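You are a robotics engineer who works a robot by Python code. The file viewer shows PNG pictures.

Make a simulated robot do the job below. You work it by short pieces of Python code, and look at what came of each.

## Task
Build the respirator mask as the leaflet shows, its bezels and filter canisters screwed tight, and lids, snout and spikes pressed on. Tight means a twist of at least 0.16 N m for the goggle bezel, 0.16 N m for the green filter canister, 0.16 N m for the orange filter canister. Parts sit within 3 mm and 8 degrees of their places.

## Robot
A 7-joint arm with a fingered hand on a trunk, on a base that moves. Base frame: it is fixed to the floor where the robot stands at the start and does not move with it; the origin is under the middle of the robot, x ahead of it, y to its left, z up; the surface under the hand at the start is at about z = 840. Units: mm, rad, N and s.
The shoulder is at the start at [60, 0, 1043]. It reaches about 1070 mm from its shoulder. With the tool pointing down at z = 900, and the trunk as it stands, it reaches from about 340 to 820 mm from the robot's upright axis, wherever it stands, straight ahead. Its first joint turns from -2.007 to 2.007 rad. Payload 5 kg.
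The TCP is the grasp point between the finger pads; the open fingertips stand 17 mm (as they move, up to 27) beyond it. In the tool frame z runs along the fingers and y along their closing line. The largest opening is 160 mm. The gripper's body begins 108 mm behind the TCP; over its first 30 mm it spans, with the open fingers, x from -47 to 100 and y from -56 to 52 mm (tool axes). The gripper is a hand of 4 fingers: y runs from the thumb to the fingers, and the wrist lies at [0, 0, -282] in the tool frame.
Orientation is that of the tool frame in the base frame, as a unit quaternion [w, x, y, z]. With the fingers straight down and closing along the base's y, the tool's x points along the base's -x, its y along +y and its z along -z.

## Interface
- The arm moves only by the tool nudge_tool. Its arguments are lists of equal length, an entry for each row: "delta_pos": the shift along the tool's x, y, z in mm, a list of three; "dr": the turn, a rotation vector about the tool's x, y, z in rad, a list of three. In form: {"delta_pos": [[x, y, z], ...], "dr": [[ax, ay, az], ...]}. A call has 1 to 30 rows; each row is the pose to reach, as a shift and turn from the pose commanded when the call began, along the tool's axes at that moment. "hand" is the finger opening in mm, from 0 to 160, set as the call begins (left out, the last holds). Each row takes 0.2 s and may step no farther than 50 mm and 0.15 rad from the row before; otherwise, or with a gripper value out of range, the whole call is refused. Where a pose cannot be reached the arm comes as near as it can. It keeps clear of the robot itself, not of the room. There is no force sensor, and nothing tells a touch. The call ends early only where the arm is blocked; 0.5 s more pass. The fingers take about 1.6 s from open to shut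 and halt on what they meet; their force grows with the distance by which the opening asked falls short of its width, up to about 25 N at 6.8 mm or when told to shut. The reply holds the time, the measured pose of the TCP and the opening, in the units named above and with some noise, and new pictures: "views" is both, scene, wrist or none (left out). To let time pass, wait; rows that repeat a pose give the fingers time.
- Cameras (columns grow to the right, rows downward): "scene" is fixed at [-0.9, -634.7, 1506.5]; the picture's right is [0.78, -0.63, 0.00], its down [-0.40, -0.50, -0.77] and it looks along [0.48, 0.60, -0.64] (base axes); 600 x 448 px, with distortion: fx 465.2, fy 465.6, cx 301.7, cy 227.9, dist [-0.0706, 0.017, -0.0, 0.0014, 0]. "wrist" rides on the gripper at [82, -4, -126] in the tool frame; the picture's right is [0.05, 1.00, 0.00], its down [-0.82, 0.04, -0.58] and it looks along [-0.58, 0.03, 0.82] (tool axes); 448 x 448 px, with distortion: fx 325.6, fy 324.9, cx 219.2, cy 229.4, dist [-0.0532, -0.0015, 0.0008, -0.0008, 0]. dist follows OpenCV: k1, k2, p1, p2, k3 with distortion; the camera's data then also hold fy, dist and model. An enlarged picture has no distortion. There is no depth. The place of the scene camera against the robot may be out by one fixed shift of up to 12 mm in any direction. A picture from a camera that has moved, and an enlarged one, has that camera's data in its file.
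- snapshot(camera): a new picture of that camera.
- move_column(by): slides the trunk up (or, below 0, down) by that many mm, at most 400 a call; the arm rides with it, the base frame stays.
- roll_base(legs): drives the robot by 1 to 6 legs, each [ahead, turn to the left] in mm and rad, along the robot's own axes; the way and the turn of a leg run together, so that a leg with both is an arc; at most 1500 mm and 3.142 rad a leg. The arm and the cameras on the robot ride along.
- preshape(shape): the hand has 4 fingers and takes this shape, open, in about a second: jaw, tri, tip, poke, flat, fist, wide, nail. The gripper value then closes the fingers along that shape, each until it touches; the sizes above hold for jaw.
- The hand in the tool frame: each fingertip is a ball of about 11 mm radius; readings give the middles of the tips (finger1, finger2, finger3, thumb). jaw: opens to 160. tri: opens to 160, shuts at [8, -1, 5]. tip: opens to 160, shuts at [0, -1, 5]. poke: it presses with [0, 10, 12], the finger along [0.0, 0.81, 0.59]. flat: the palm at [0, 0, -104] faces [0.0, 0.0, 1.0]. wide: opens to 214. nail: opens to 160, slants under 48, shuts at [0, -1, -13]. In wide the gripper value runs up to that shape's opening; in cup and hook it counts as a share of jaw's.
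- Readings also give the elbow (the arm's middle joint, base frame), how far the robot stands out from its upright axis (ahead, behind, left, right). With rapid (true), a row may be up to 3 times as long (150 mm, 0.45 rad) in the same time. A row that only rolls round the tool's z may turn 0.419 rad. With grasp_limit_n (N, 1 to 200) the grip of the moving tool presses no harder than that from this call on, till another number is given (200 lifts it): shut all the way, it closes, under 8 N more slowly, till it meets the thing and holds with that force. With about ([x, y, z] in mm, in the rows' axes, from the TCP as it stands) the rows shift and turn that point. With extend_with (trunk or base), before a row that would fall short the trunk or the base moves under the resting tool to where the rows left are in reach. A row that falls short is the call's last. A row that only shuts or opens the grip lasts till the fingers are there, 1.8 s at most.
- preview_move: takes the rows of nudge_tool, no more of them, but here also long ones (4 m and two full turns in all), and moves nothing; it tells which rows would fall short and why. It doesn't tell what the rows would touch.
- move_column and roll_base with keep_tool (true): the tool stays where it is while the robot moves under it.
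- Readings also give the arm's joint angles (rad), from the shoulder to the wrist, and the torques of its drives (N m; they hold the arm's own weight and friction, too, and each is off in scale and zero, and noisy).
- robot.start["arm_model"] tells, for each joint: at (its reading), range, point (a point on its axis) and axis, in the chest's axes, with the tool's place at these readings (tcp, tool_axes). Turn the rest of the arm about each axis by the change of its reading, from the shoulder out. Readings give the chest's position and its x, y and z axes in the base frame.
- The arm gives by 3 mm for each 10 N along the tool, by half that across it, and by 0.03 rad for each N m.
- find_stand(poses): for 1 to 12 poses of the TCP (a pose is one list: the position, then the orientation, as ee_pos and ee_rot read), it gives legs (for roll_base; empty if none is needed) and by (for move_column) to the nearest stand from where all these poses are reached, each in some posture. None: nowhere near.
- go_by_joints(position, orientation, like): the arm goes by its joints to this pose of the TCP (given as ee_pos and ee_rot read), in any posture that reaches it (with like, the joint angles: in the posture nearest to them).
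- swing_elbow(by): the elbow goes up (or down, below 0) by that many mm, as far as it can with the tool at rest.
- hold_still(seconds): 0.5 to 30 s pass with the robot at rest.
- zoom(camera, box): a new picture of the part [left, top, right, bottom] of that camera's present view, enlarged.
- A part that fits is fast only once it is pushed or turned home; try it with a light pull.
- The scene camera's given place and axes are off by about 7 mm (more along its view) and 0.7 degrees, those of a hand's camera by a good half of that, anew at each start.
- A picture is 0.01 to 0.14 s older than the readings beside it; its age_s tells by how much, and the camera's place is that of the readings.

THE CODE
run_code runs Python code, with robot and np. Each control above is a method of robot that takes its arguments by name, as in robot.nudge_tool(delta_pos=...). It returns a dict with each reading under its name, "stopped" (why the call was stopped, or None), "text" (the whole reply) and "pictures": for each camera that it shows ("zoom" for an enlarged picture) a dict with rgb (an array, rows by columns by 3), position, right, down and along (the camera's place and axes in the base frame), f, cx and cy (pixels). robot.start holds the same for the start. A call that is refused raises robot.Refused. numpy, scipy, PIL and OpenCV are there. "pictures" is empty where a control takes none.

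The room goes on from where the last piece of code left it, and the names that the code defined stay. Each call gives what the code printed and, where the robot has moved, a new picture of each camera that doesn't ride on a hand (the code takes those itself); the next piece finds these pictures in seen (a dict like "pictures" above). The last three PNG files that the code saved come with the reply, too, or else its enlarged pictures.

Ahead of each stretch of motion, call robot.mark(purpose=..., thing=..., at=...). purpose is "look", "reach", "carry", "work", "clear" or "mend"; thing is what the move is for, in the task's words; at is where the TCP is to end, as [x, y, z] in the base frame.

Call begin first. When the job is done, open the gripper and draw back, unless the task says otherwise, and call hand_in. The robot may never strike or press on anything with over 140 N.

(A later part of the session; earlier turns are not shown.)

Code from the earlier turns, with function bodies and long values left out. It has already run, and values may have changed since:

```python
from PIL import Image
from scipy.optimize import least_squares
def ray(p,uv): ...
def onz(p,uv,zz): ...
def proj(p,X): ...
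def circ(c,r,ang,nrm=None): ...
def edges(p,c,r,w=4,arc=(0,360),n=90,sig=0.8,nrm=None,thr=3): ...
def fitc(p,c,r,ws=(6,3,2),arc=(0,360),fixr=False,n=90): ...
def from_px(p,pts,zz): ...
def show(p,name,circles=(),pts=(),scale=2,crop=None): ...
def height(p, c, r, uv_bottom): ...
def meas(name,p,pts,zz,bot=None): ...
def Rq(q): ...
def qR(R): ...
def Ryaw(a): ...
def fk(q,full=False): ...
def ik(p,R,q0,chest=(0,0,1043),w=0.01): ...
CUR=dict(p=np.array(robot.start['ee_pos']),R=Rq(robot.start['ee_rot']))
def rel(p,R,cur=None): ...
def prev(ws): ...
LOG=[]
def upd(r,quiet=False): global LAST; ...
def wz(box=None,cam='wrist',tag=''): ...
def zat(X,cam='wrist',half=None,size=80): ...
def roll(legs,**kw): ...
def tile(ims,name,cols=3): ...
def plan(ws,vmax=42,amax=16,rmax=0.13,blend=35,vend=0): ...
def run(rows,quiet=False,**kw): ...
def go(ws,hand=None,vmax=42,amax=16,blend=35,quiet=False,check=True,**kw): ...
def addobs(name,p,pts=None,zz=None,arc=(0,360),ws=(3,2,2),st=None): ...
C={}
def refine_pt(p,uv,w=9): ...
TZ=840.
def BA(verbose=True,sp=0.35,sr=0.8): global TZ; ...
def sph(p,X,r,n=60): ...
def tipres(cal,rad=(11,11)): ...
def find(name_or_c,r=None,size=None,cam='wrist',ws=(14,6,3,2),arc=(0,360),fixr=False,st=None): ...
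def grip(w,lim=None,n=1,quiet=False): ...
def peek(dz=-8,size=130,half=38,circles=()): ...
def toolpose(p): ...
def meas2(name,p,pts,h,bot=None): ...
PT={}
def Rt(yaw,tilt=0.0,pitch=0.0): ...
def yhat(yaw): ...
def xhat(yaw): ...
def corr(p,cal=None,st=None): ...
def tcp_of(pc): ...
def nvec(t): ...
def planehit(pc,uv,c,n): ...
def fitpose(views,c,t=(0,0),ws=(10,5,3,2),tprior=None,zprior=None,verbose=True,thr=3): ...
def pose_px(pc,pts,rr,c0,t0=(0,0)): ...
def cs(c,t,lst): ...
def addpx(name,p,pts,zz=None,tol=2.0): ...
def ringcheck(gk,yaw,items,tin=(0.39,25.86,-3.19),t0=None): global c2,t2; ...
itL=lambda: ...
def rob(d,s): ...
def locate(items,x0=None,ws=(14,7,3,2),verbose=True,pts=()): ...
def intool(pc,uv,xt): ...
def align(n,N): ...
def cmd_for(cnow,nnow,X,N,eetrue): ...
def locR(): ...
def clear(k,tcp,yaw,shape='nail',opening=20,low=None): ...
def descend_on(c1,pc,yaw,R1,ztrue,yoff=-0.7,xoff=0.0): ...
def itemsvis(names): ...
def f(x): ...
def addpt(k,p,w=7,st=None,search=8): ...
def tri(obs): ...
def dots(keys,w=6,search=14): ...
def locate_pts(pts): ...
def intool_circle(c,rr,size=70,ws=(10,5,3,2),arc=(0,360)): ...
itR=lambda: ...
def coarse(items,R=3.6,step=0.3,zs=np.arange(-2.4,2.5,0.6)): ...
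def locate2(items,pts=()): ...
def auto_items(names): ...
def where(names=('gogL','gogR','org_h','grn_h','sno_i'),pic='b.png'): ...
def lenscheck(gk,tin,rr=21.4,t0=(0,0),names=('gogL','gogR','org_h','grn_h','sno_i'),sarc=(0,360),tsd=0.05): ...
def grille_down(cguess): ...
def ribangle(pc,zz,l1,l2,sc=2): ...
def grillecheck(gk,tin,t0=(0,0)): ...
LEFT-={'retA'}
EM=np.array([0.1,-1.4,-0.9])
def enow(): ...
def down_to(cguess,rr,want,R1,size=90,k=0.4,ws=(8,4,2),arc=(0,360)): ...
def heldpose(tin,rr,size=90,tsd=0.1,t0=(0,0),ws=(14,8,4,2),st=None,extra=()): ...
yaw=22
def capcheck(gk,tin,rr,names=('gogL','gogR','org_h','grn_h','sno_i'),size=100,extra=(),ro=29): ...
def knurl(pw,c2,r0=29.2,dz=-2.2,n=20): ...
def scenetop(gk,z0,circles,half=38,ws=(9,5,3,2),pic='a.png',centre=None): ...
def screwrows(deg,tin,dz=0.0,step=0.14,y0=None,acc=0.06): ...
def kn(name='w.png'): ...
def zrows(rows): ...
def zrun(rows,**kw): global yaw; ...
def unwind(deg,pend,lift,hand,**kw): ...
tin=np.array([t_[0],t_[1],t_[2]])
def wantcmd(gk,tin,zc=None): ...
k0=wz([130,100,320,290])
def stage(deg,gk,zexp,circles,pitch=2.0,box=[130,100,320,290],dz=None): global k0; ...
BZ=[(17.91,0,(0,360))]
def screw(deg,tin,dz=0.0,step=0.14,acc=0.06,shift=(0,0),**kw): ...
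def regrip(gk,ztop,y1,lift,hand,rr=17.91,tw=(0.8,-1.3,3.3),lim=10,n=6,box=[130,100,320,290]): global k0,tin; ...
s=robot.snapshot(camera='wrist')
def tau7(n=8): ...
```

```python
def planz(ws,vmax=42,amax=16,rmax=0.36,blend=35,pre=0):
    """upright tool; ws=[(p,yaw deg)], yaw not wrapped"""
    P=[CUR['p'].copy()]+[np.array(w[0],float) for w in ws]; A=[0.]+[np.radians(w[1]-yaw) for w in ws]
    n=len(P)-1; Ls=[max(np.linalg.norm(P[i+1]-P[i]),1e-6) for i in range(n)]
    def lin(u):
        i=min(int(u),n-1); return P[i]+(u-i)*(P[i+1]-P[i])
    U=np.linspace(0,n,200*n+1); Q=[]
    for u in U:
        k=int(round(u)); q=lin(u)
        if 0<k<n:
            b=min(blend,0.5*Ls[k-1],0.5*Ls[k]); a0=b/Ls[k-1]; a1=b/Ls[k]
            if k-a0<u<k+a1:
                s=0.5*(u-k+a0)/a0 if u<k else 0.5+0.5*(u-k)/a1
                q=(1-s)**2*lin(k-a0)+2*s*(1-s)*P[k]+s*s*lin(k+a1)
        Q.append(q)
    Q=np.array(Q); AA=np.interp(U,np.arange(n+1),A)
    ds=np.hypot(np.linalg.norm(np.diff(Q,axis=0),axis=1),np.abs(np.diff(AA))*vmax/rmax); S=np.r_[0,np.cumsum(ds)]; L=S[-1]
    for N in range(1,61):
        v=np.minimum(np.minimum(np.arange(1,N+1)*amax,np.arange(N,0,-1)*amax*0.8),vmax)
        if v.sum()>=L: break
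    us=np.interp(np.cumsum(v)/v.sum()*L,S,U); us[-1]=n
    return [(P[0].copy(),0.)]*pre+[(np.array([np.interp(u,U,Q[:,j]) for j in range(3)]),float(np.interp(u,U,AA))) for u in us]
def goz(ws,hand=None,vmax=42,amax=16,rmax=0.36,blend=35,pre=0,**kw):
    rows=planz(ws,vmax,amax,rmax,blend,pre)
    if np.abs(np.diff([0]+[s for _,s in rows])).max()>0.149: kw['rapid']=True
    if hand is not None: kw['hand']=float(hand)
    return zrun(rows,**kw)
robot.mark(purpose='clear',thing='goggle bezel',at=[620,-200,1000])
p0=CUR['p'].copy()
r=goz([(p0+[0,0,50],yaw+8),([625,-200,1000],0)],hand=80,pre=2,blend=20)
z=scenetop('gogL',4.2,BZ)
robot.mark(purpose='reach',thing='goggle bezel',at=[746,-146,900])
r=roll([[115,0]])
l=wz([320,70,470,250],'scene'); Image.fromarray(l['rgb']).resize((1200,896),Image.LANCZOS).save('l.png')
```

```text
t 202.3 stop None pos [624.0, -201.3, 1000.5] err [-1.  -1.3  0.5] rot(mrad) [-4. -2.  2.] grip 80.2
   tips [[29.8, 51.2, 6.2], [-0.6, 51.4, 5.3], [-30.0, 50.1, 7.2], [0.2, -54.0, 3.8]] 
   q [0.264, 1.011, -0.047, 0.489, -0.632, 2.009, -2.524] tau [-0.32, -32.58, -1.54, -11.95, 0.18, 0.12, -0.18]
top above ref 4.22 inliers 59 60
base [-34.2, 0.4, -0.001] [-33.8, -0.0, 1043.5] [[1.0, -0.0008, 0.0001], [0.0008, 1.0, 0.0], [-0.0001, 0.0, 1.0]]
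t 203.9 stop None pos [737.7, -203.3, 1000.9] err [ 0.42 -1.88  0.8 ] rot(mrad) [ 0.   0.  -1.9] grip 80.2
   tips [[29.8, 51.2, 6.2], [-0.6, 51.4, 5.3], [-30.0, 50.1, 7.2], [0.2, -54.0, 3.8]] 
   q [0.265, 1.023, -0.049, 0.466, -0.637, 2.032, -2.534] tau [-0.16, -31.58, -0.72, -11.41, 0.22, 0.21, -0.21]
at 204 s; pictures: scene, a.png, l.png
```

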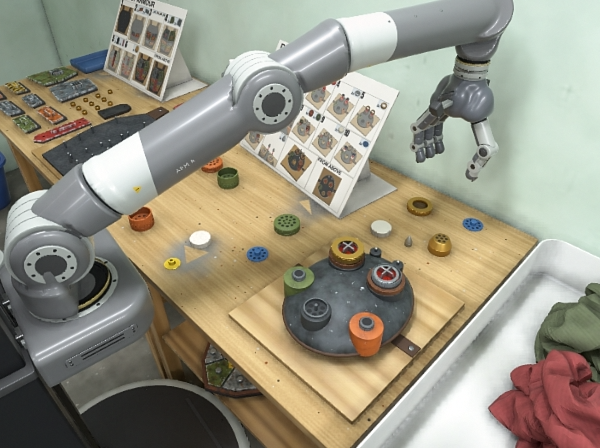

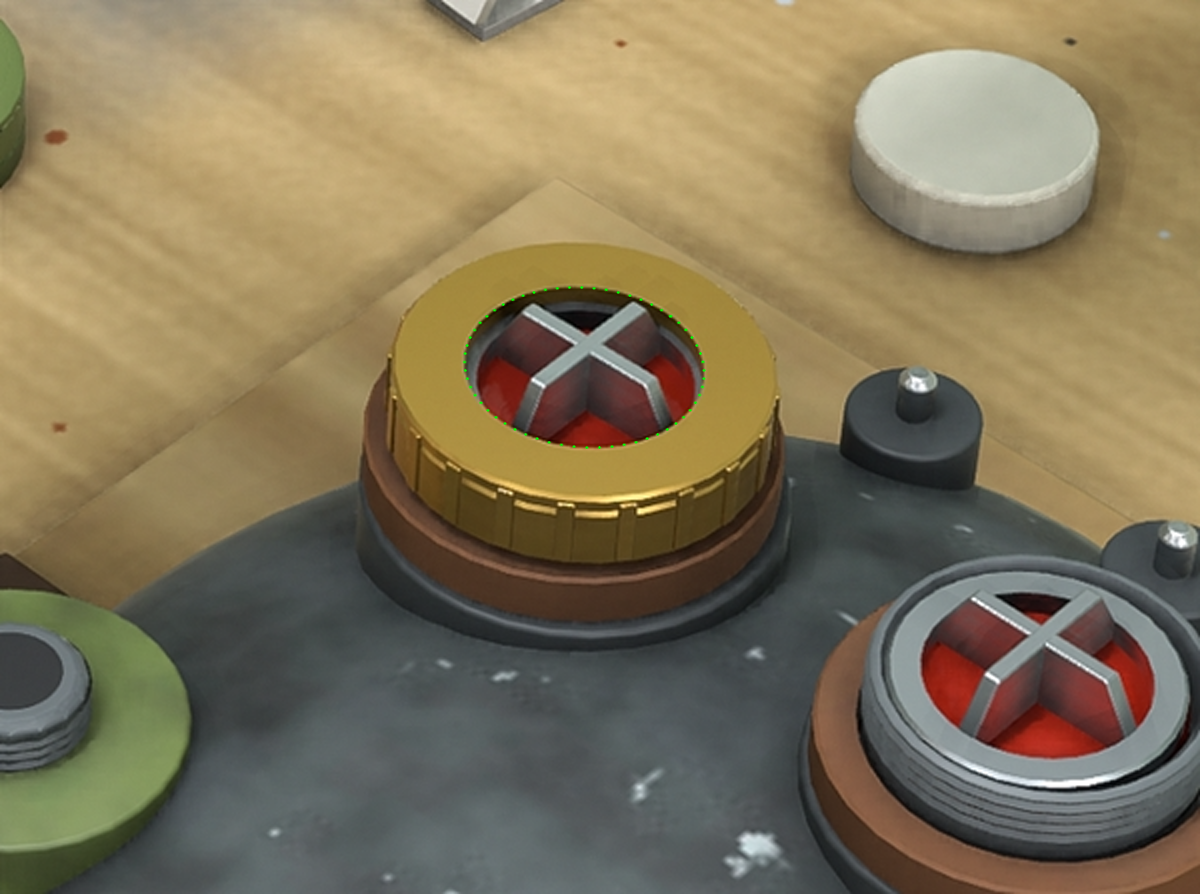

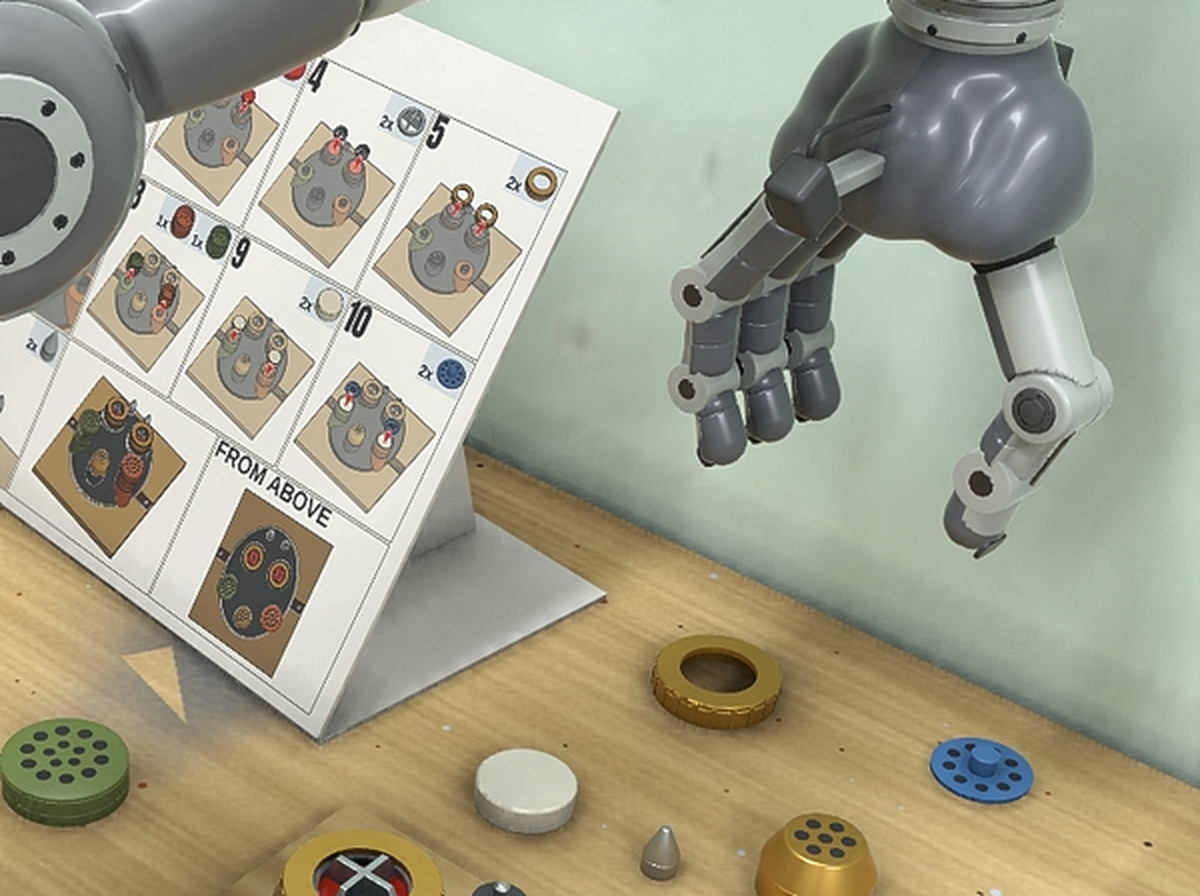

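```python
print(PT['bezB'],PT['snout'],PT['spikeB'],PT['padB'],PT['blueB'])
c=np.array([746.3,-145.7,TZ+13.4]); cB,rB,pc=find(c,17.91,size=80,fixr=True); show(pc,'a.png',[(cB,rB),(cB,29)])
pw=wz(); Image.fromarray(pw['rgb']).resize((896,896),Image.LANCZOS).save('w.png')
print(enow())
```

```text
[ 746.81 -146.6   853.67   17.91] [ 670.97 -263.98  870.46   25.  ] [ 632.74 -212.16  840.22    8.  ] [ 618.87 -144.62  852.23   22.41] [ 793.75 -261.63  843.43   22.35]
found [ 746.13 -145.57  853.61] D 35.82 n 90 res 0.02
[ 0.31 -1.35  0.49]
at 204 s; pictures: a.png, w.png
```

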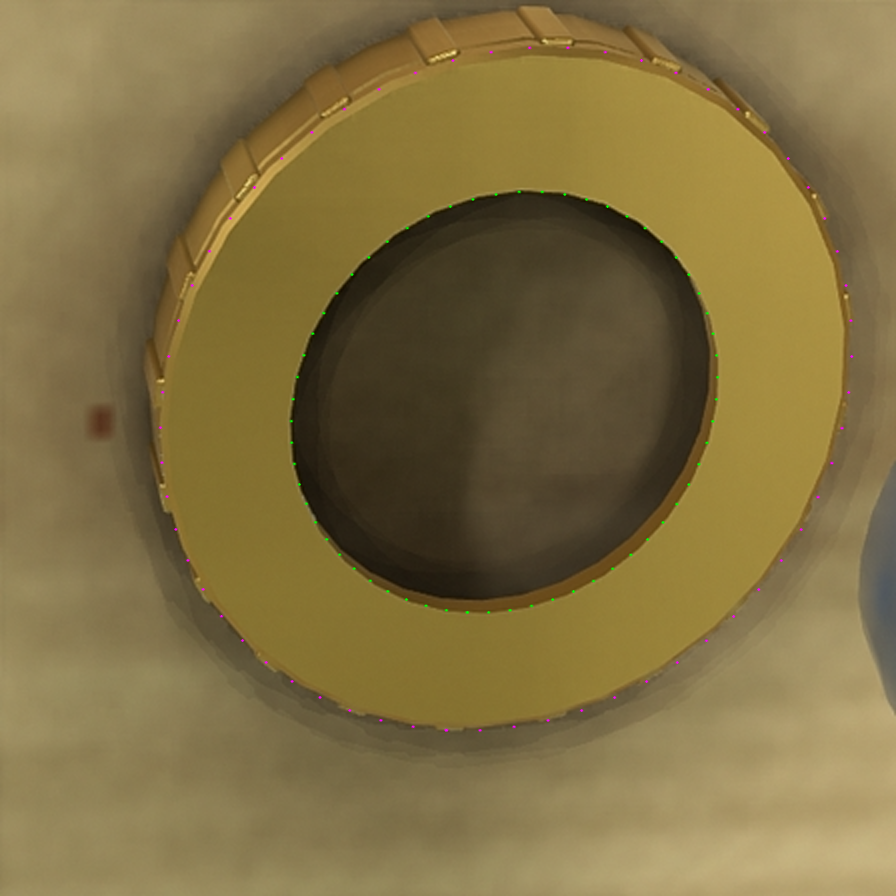

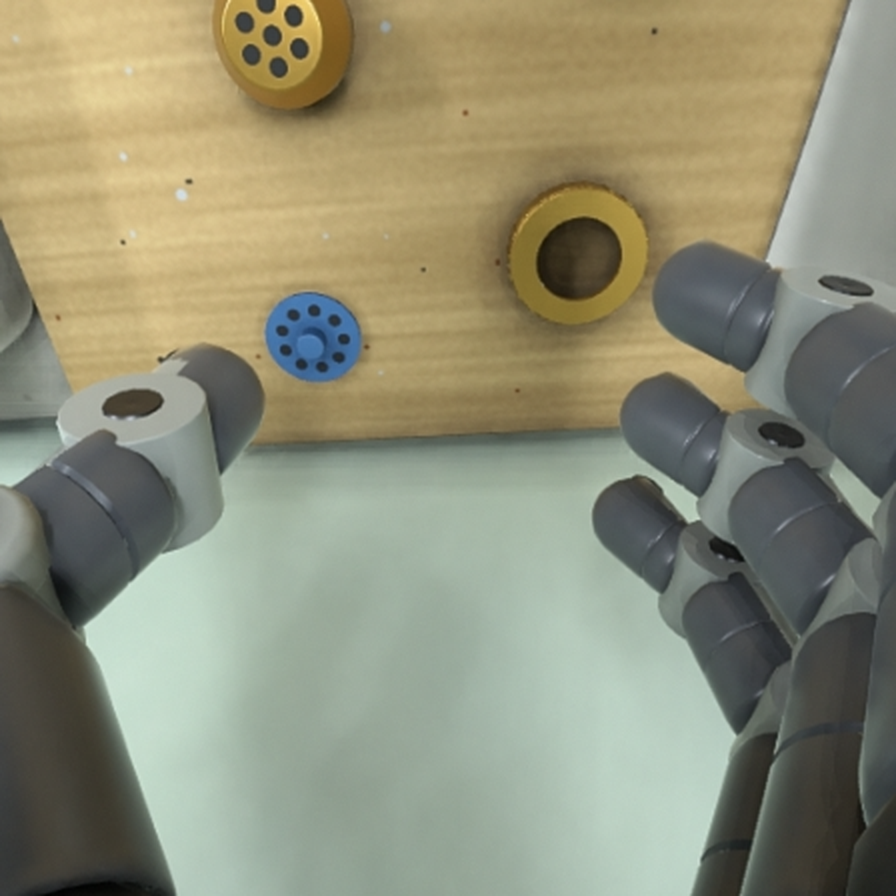

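```python
want=np.array([0.5,-1.5,4.5]); R1=Rt(0); tp=cB-R1.apply(want)-EM
robot.mark(purpose='reach',thing='goggle bezel',at=[float(v) for v in tp])
r=go([(tp+[0,-3,75],R1),(tp+[0,0,26],R1)],blend=30)
t_,pw,c2=down_to(cB,17.91,want,R1); peek(0,140)
```

```text
t 206.3 stop None pos [747.4, -144.8, 884.5] err [ 0.87 -2.13 -0.51] rot(mrad) [ 0.  2. -4.] grip 80.2
   tips [[29.8, 51.2, 6.2], [-0.6, 51.4, 5.3], [-30.0, 50.1, 7.2], [0.2, -54.0, 3.8]] 
   q [0.204, 0.984, 0.017, 0.833, -0.483, 1.581, -2.227] tau [0.33, -32.02, -0.49, -12.38, 0.19, 0.22, -0.14]
pose [ 746.62 -146.84  853.71] tilt deg [-0.01 -0.07] inliers [(86, 90)]
in tool [ 1.87 -2.03 31.13]
shift [ -0.86  -0.76 -26.52]
t 207.7 stop None pos [746.0, -145.5, 858.6] err [ 0.33 -2.07  0.11] rot(mrad) [ 0.  0. -4.] grip 80.2
   tips [[29.8, 51.2, 6.2], [-0.6, 51.4, 5.3], [-30.0, 50.1, 7.2], [0.2, -54.0, 3.8]] 
   q [0.209, 1.0, 0.024, 0.869, -0.463, 1.511, -2.199] tau [0.02, -32.16, -0.51, -11.63, 0.16, 0.18, -0.24]
pose [ 746.57 -145.88  852.88] tilt deg [-0.02 -0.07] inliers [(87, 89)]
in tool [ 0.35 -0.54  4.73]
at 208 s; pictures: scene, a.png
```

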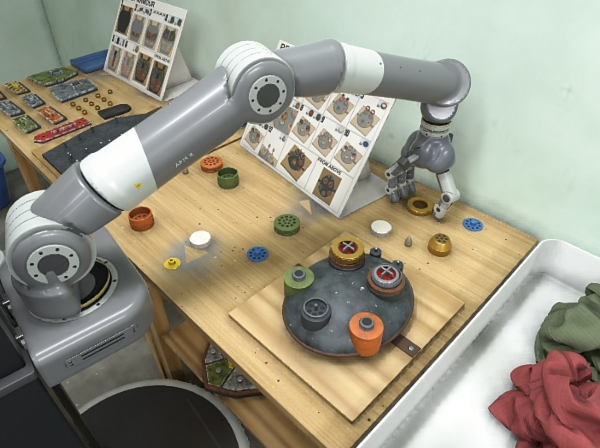

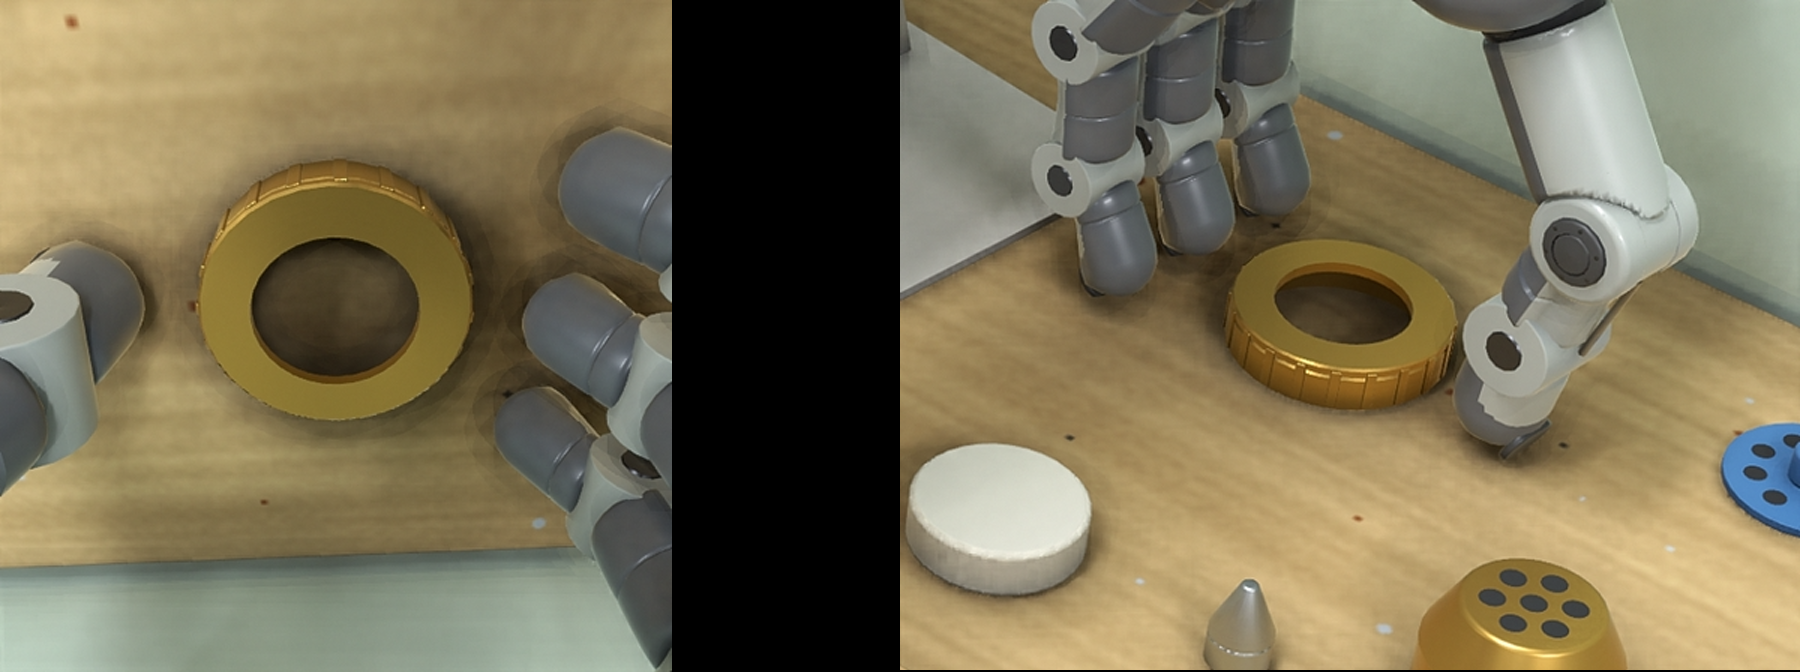

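```python
r=grip(0,10,n=10)
t_,pw,c2=intool_circle(c2,17.91); peek(0,140)
```

```text
t 211.2 stop None pos [746.1, -145.6, 858.8] err [ 0.43 -2.17  0.31] rot(mrad) [ 0.  0. -4.] grip 41.0
   tips [[29.9, 19.8, 6.3], [-0.4, 34.0, 5.2], [-30.1, 13.7, 7.3], [0.5, -41.5, 4.2]] 
   q [0.211, 0.998, 0.026, 0.871, -0.461, 1.51, -2.199] tau [-0.16, -30.25, -0.94, -11.59, -0.08, 0.32, -0.18]
pose [ 748.14 -148.18  847.6 ] tilt deg [-10.69   0.04] inliers [(55, 72)]
in tool [-1.13 -2.65 10.23]
at 211 s; pictures: scene, a.png
```

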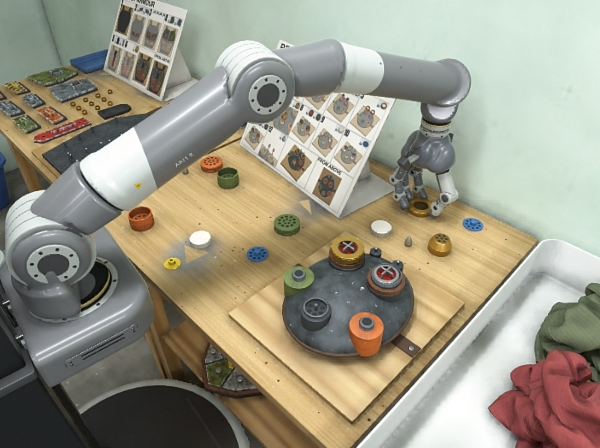

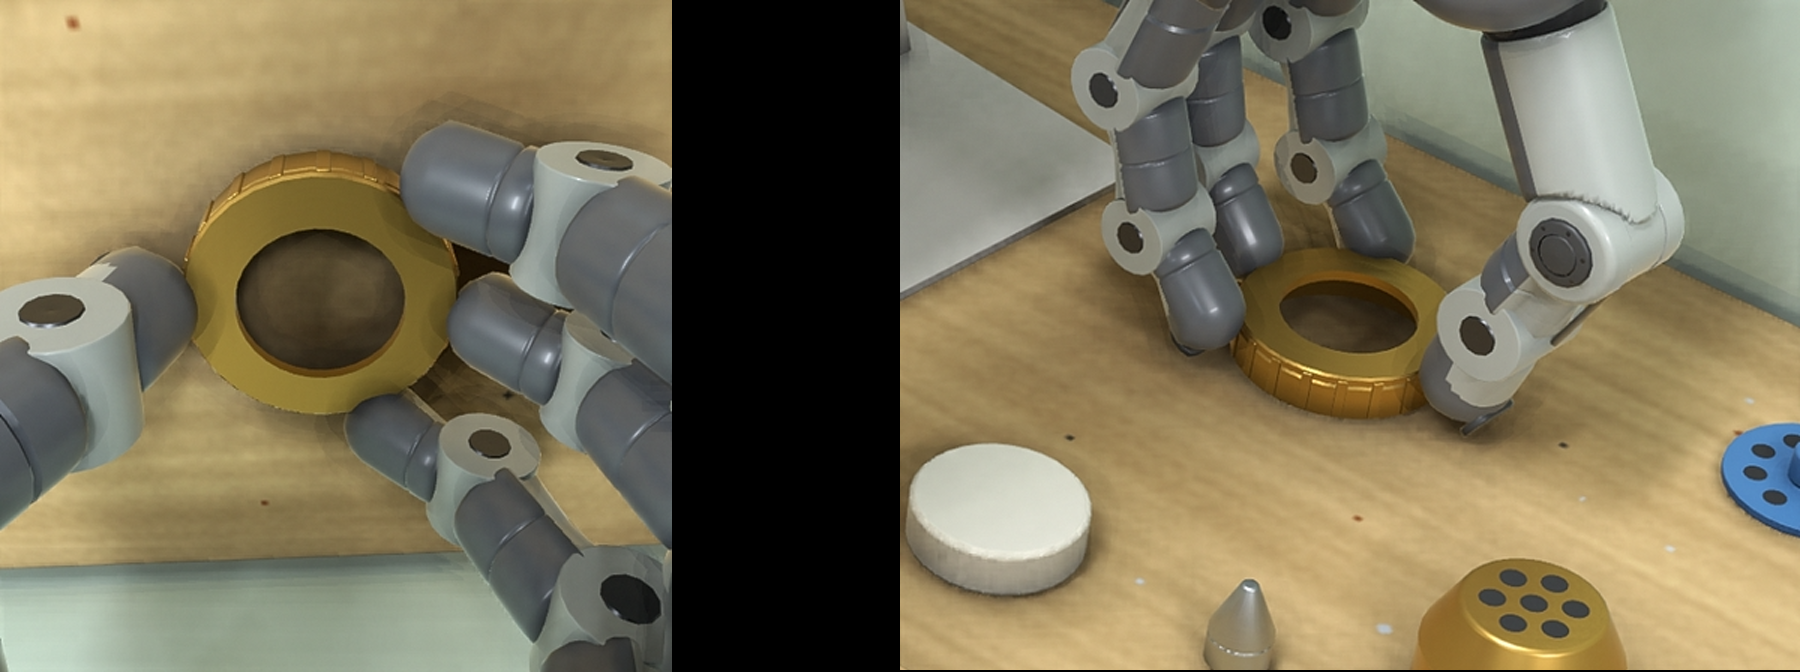

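```python
c2,t2,tin,pw=heldpose(np.array([2,-3.5,4.6]),17.91)
robot.mark(purpose='carry',thing='goggle bezel',at=[451,-304,965])
p0=CUR['p'].copy()
r=run([(p0+[0,0,d],R1) for d in (3,9,19,30)])
c2,t2,tin,pw=heldpose(tin,17.91); show(pw,'a.png',cs(c2,t2,[(17.91,0),(29,0)]))
```

```text
pose [ 744.75 -149.25  852.63] tilt deg [-0.19 -0.28] inliers [(83, 88)]
in tool [ 2.25 -3.72  5.19] axis in tool [ 0.    0.01 -1.  ]
t 212.5 stop None pos [745.6, -144.1, 886.9] err [-0.07 -0.67 -1.59] rot(mrad) [ 0.  0. -4.] grip 40.4
   tips [[29.9, 19.8, 6.3], [-0.4, 34.0, 5.2], [-30.1, 13.7, 7.3], [0.5, -41.5, 4.2]] 
   q [0.206, 0.977, 0.019, 0.841, -0.483, 1.58, -2.227] tau [-0.14, -31.24, -0.92, -12.26, 0.02, 0.29, -0.18]
pose [ 744.18 -148.33  877.56] tilt deg [-0.34  2.71] inliers [(90, 90)]
in tool [ 1.52 -3.51  8.42] axis in tool [-0.05  0.01 -1.  ]
at 212 s; pictures: scene, a.png
```

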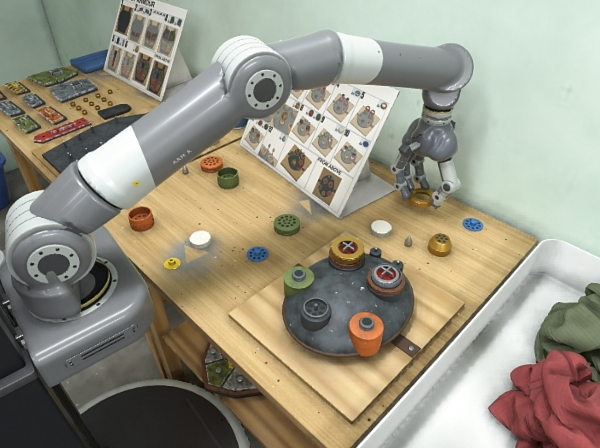

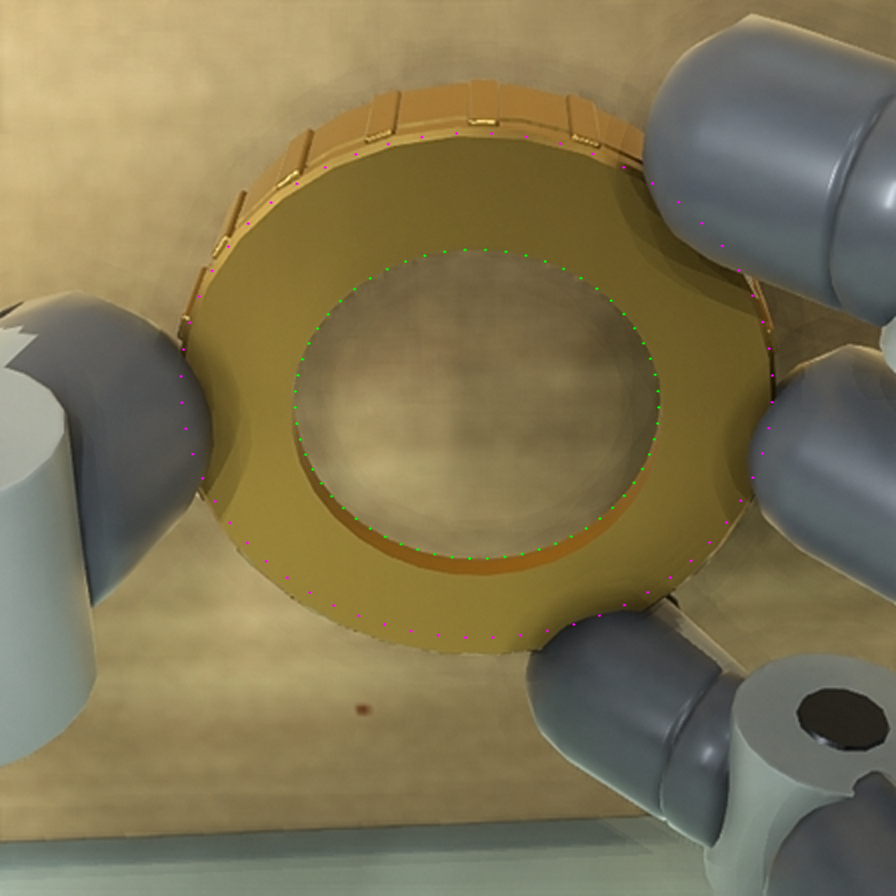

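```python
ee,eR=tcp_of(pw)
# hand-picked points on the hole's top edge
pts=np.array([[480,249],[480,575],[294,410],[660,405]])/2
c2,t2=fitpose([(pw,[(17.91,0,(0,360)),(28.6,0,(-30,30))])],ee+eR.apply([1.6,-3.5,5.2]),(0,0),ws=(3,2,2),tprior=(np.zeros(2),0.1))
tin=eR.inv().apply(c2-ee); print(tin)
show(pw,'a.png',cs(c2,t2,[(17.91,0),(29,0)])); peek(0,140)
tile([show(pw,None,cs(c2,t2,[(17.91,0),(29,0)]))],'b.png',1)
```

```text
pose [ 743.24 -148.33  880.84] tilt deg [-0.28 -0.33] inliers [(84, 86), (10, 14)]
[ 2.47 -3.51  5.14]
at 212 s; pictures: a.png, b.png
```

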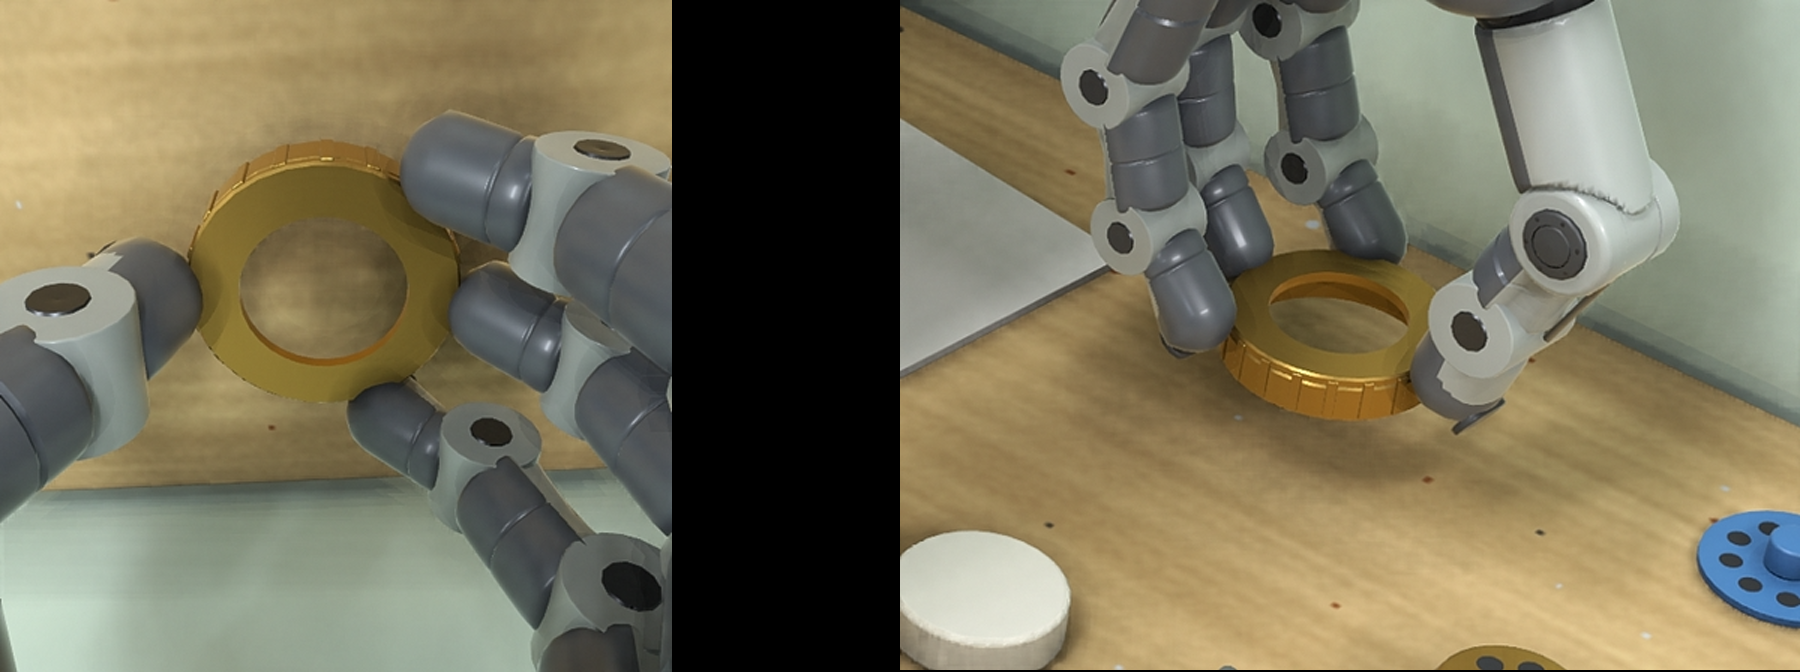

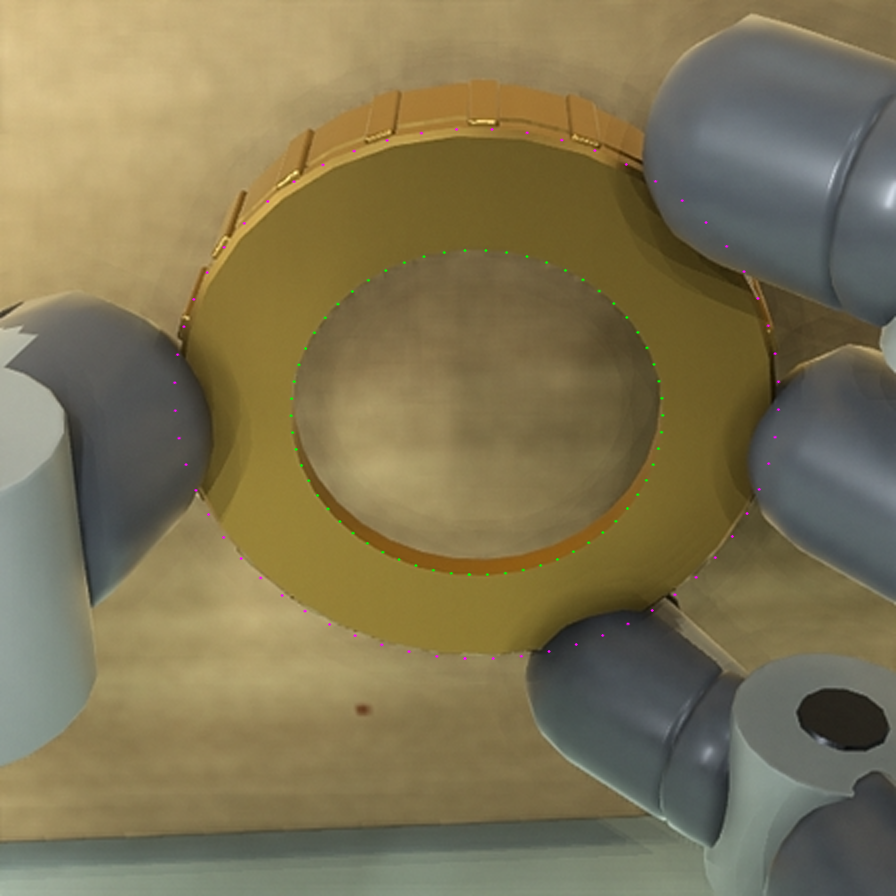

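```python
LEFT.discard('bezB')
G=C['gogR'][:3]; y1=12; R1=Rt(y1); hov=G+[0,0,17.5]-R1.apply(tin)-EM
robot.mark(purpose='carry',thing='goggle bezel',at=[float(v) for v in hov])
r=go([(np.array([690,-175,975.]),Rt(2)),(hov+[25,12,28],R1),(hov+[0,0,18],R1),(hov,R1)],vmax=36,amax=10,blend=45); yaw=y1
def capcheck(gk,tin,rr,names=('gogL','gogR','org_h','grn_h','sno_i'),size=100,extra=(),ro=29,ws=(4,2,2)):
    G=C[gk][:3]; st,ee,eR=where(names)
    c2,t2,tin2,pw=heldpose(tin,rr,size=size,st=st,ws=ws,extra=extra); print('offset',c2-G)
    ps=corr(zat(G,'scene',half=38))
    tile([show(pw,None,cs(c2,t2,[(rr,0)])+[(G,C[gk][3])],scale=2),show(ps,None,cs(c2,t2,[(rr,0),(ro,0)]),scale=2,crop=(75,0,525,447))],'a.png',2)
    return c2-G,t2,tin2,ee
pw=wz(); Image.fromarray(pw['rgb']).resize((896,896),Image.LANCZOS).save('w.png')
o,t2,tin2,ee=capcheck('gogR',tin,17.91,names=('org_h','grn_h','sno_i'))
```

```text
t 215.7 stop None pos [453.6, -299.6, 964.3] err [ 1.27 -0.47 -0.85] rot(mrad) [-2.2   1.78 -1.15] grip 39.8
   tips [[29.9, 19.8, 6.3], [-0.4, 34.0, 5.2], [-30.2, 14.3, 8.1], [0.5, -41.5, 4.2]] 
   q [0.621, 0.316, 0.012, 1.751, -0.36, 1.269, -2.737] tau [-0.12, -20.14, -0.56, -10.93, 0.03, 0.23, -0.18]
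Traceback (most recent call last):
  File "code82", line 23, in where
    items=auto_items(names); st=locate2(items)
                                ~~~~~~~^^^^^^^
  File "code82", line 14, in locate2
    x0=coarse(items); return locate(items,x0,ws=(4,2.5,2),pts=pts)
                             ~~~~~~^^^^^^^^^^^^^^^^^^^^^^^^^^^^^^^
  File "code50", line 14, in locate
    x=least_squares(f,x).x
      ~~~~~~~~~~~~~^^^^^
  File "code50", line 13, in f
    return np.r_[rob(np.concatenate(out),0.08+0.04*w)*0.7,x[:3]/0.6,x[3:]/1.0,np.concatenate(ex) if ex else []]
                     ~~~~~~~~~~~~~~^^^^^
ValueError: need at least one array to concatenate
at 216 s; pictures: scene, w.png
```

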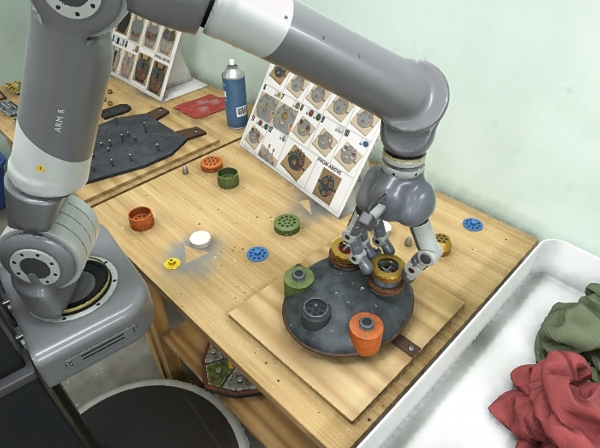

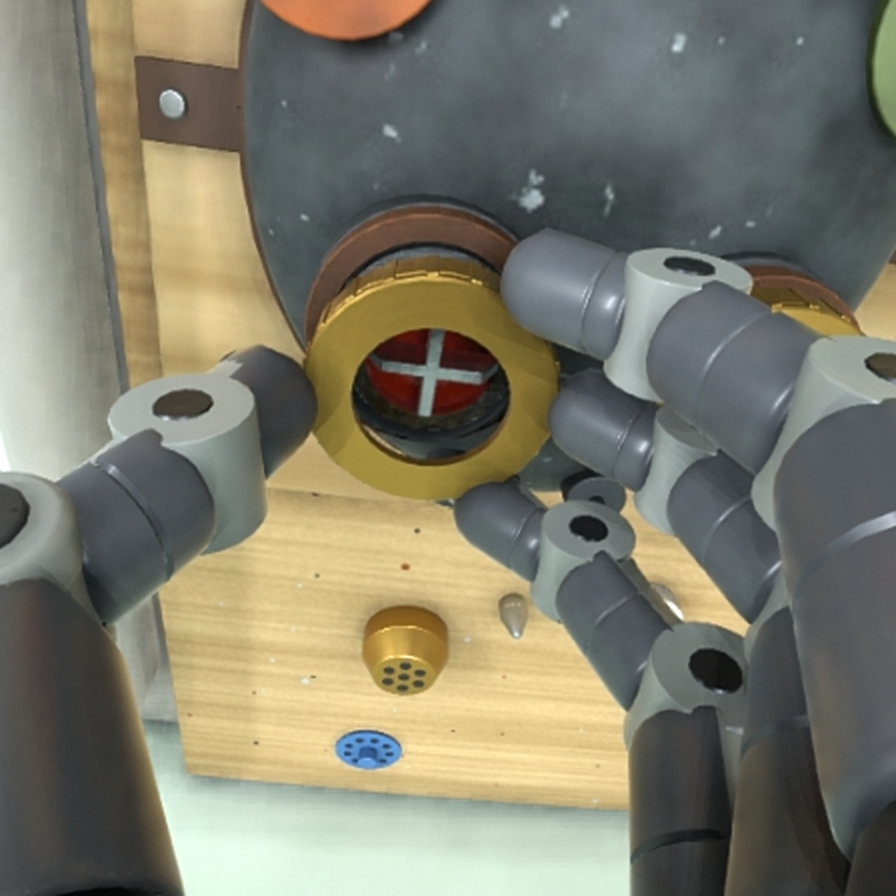

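```python
c2,t2,tin2,pw=heldpose(tin,17.91,size=100,ws=(4,2,2)); print(c2-G)
ps=corr(zat(G+[0,0,8],'scene',half=38))
cs_,rs_,e_,m_=fitc(ps,c2,17.91,ws=(8,4,2),fixr=True); print('scene at same z',cs_-G,len(e_),m_)
tile([show(pw,None,cs(c2,t2,[(17.91,0)])+[(G,C['gogR'][3]),(G+[0,0,-11.3],31.85)],scale=2),show(ps,None,[(cs_,17.91),(G,C['gogR'][3]),(cs_-[0,0,13.4],29)],scale=2,crop=(75,0,525,447))],'a.png',2)
```

```text
pose [ 451.8  -304.39  958.97] tilt deg [-0.19  0.58] inliers [(87, 89)]
in tool [ 2.15 -3.61  5.39] axis in tool [-0.01  0.   -1.  ]
[ 1.06  0.09 17.36]
scene at same z [ 1.89  1.5  17.36] 88 0.09135924120787209
at 216 s; pictures: a.png
```

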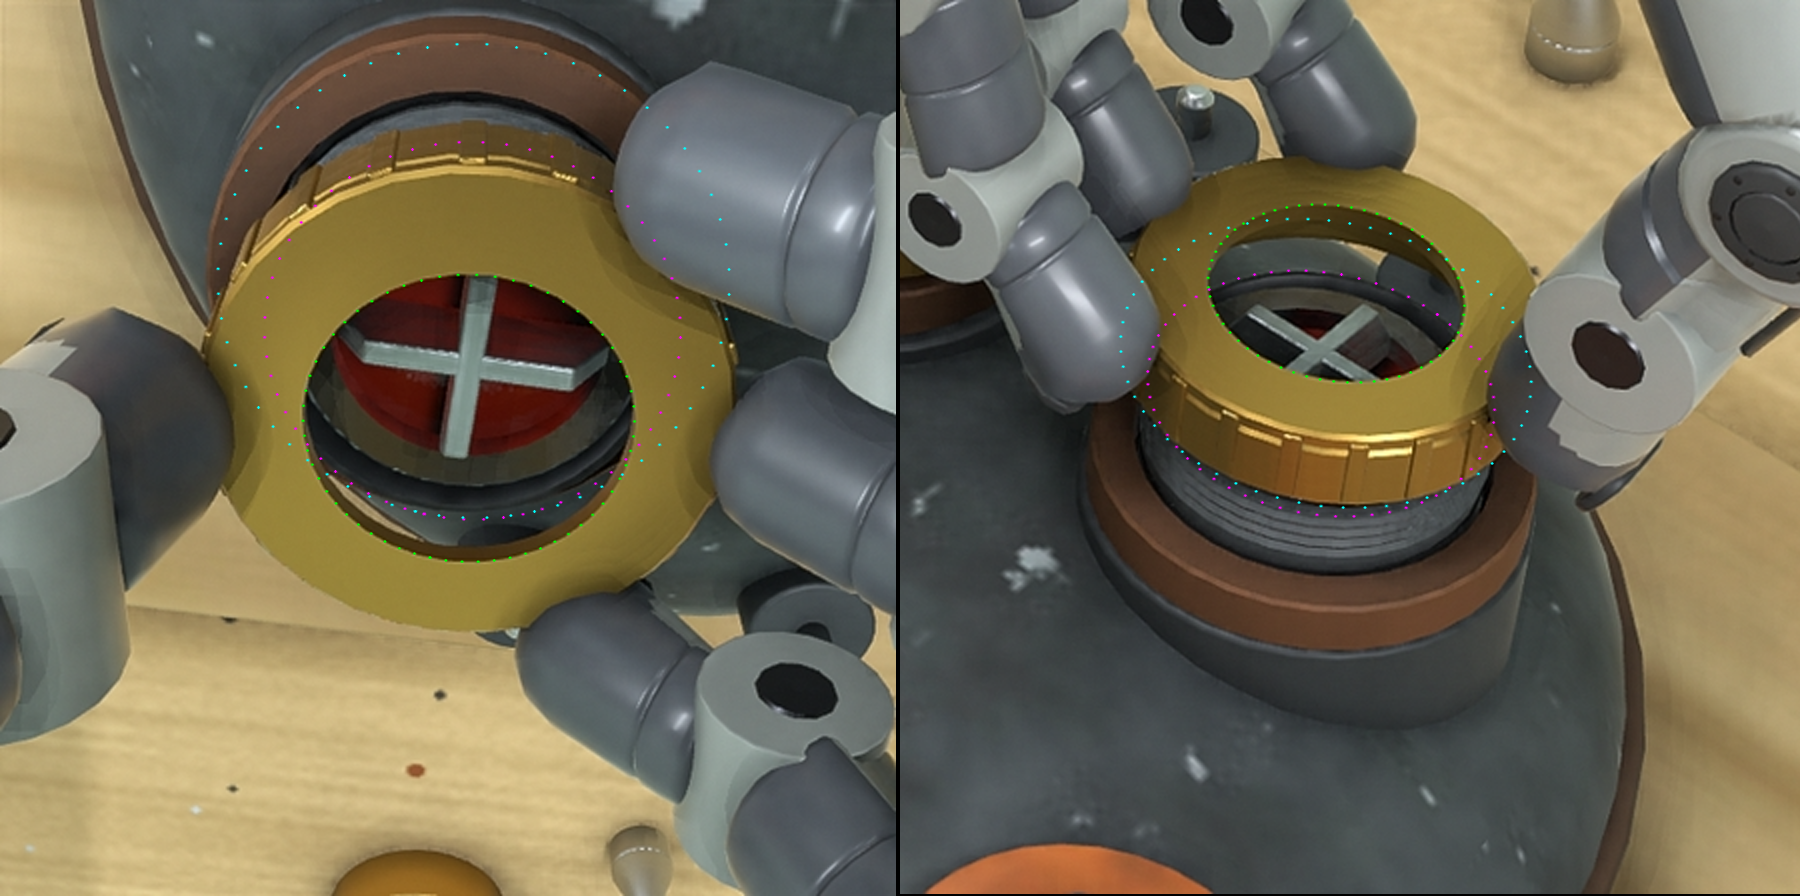

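```python
def relfix(pw,held,fixed,ps,sheld,ws=(10,5,3,2),prior=1.2):
    """held: centre from wrist fit; fixed: [(centre,r,arc)] circles of the mask in the wrist view; sheld: [(dz,r,arc)] circles of the held part in the scene view. Returns the true shift of the hand."""
    d=np.zeros(3)
    for w in ws:
        E=[(c,rr,edges(pw,c-d,rr,w,arc,max(12,int((arc[1]-arc[0])/3)))) for c,rr,arc in fixed]
        F=[(dz,rr,edges(ps,held+d+[0,0,dz],rr,w,arc,60)) for dz,rr,arc in sheld]
        def f(d,raw=False):
            o=[np.linalg.norm(onz(pw,e,(c-d)[2])[:,:2]-(c-d)[:2],axis=1)-rr for c,rr,e in E if len(e)]
            o+=[np.linalg.norm(onz(ps,e,held[2]+d[2]+dz)[:,:2]-(held+d)[:2],axis=1)-rr for dz,rr,e in F if len(e)]
            return o if raw else np.concatenate(o+[d/prior*0.15])
        d=least_squares(f,d,loss='cauchy',f_scale=0.1+0.04*w).x
    print('hand shift',d,'inliers',[(int((np.abs(o)<0.25).sum()),len(o)) for o in f(d,True)]); return d
cr_,rr_,e_,m_=fitc(ps,G+[0,0,-11.3],31.85,ws=(6,3,2),arc=(150,310),fixr=True); print(cr_-G,m_)
d=relfix(pw,c2,[(cr_,31.85,(150,240))],ps,[(0,17.91,(0,360))]); print('offset',c2+d-G)
tile([show(pw,None,cs(c2,t2,[(17.91,0)])+[(G-d,C['gogR'][3]),(cr_-d,31.85)],scale=2),show(ps,None,[(c2+d,17.91),(G,C['gogR'][3]),(cr_,31.85)],scale=2,crop=(75,0,525,447))],'a.png',2)
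```

```text
[  0.23   0.57 -11.3 ] 0.14442208282865288
hand shift [ 1.24  1.75 -0.52] inliers [(23, 28), (57, 59)]
offset [ 2.3   1.84 16.84]
at 216 s; pictures: a.png
```

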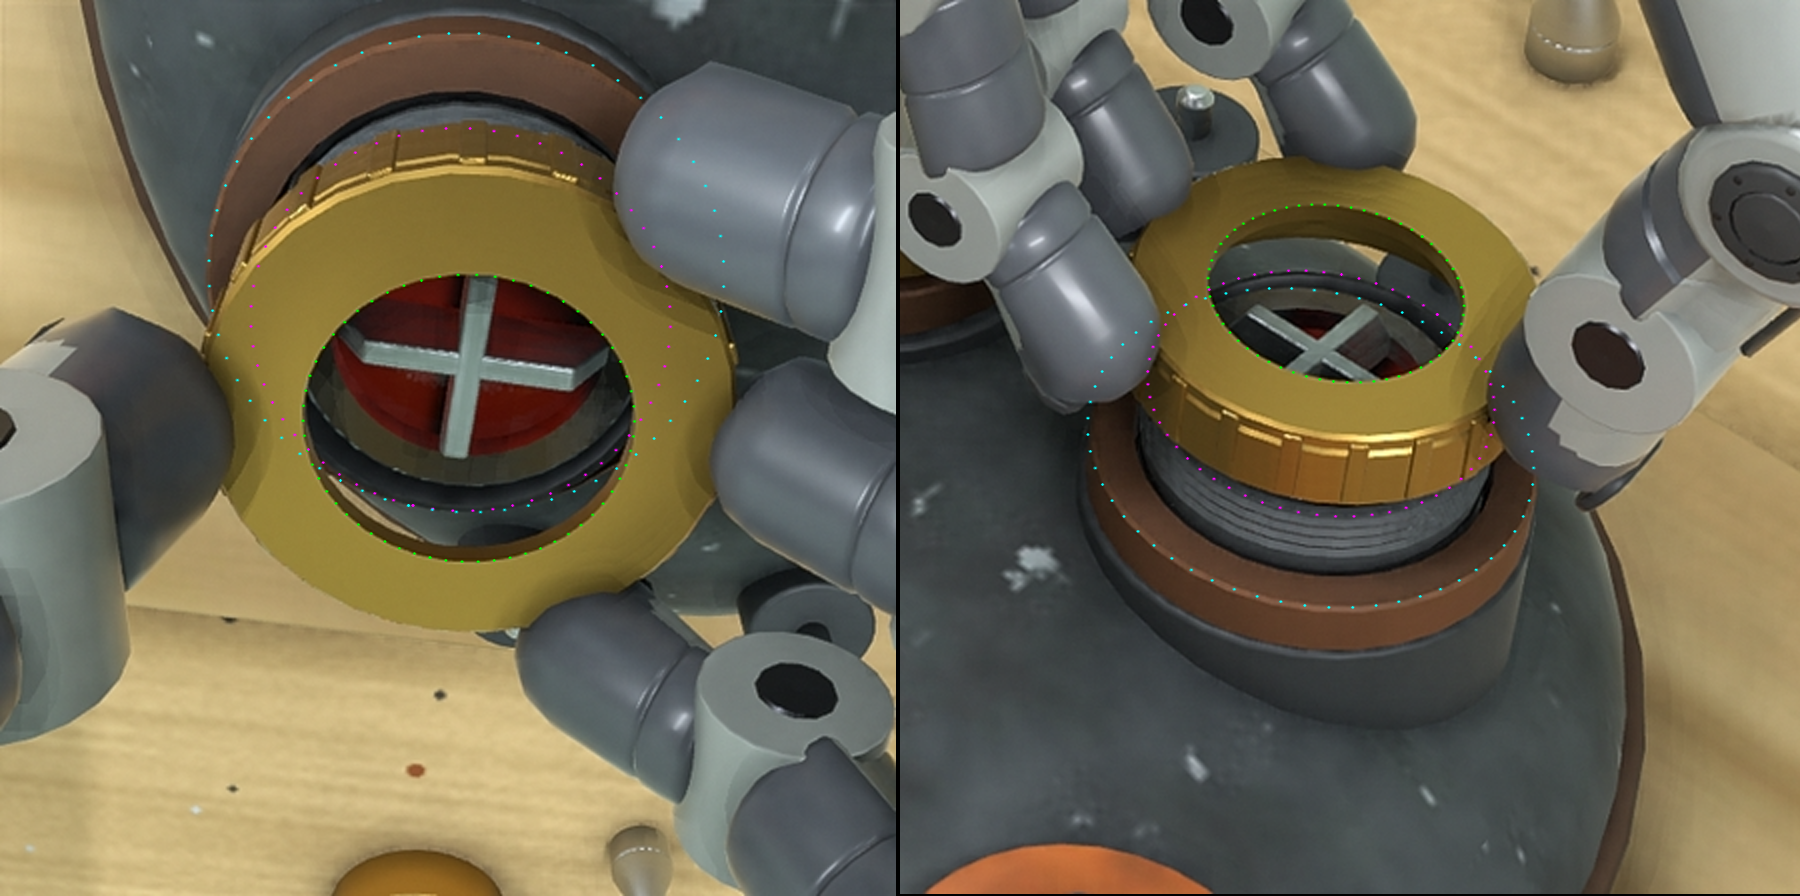

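```python
p0=CUR['p'].copy(); sh=np.array([-2.2,-1.7,0])
r=run([(p0+sh*0.8+[0,0,-0.8],R1),(p0+sh+[0,0,-2.5],R1),(p0+sh+[0,0,-5.0],R1),(p0+sh+[0,0,-7.5],R1),(p0+sh+[0,0,-8.6],R1)])
def bezcheck(ring,arc=(150,240)):
    c2,t2,tin2,pw=heldpose(tin,17.91,size=100,ws=(5,3,2,2)); ps=corr(zat(G+[0,0,8],'scene',half=38))
    d=relfix(pw,c2,[(ring,31.85,arc)],ps,[(0,17.91,(0,360))]); print('offset',c2+d-G)
    tile([show(pw,None,cs(c2,t2,[(17.91,0)])+[(G-d,C['gogR'][3]),(ring-d,31.85)],scale=2),show(ps,None,cs(c2+d,t2,[(17.91,0)]),scale=2,crop=(75,0,525,447))],'a.png',2)
    return c2+d-G,t2,tin2
o,t2,tin2=bezcheck(cr_)
```

```text
t 216.9 stop None pos [450.5, -301.9, 960.7] err [ 0.37 -1.07  4.15] rot(mrad) [-5.96 -0.63 -1.15] grip 40.4
   tips [[30.4, 19.7, 5.6], [0.0, 33.9, 6.3], [-30.9, 14.1, 7.3], [0.5, -41.5, 4.2]] 
   q [0.627, 0.318, 0.01, 1.763, -0.353, 1.248, -2.738] tau [-0.32, -15.79, -0.17, -9.8, 0.13, 0.1, -0.26]
pose [ 449.13 -306.79  954.42] tilt deg [ 0.66 -1.02] inliers [(90, 90)]
in tool [ 2.22 -3.69  4.47] axis in tool [ 0.02 -0.01 -1.  ]
hand shift [0.71 1.38 0.52] inliers [(16, 25), (43, 60)]
offset [-0.9  -0.94 13.33]
at 217 s; pictures: scene, a.png
```

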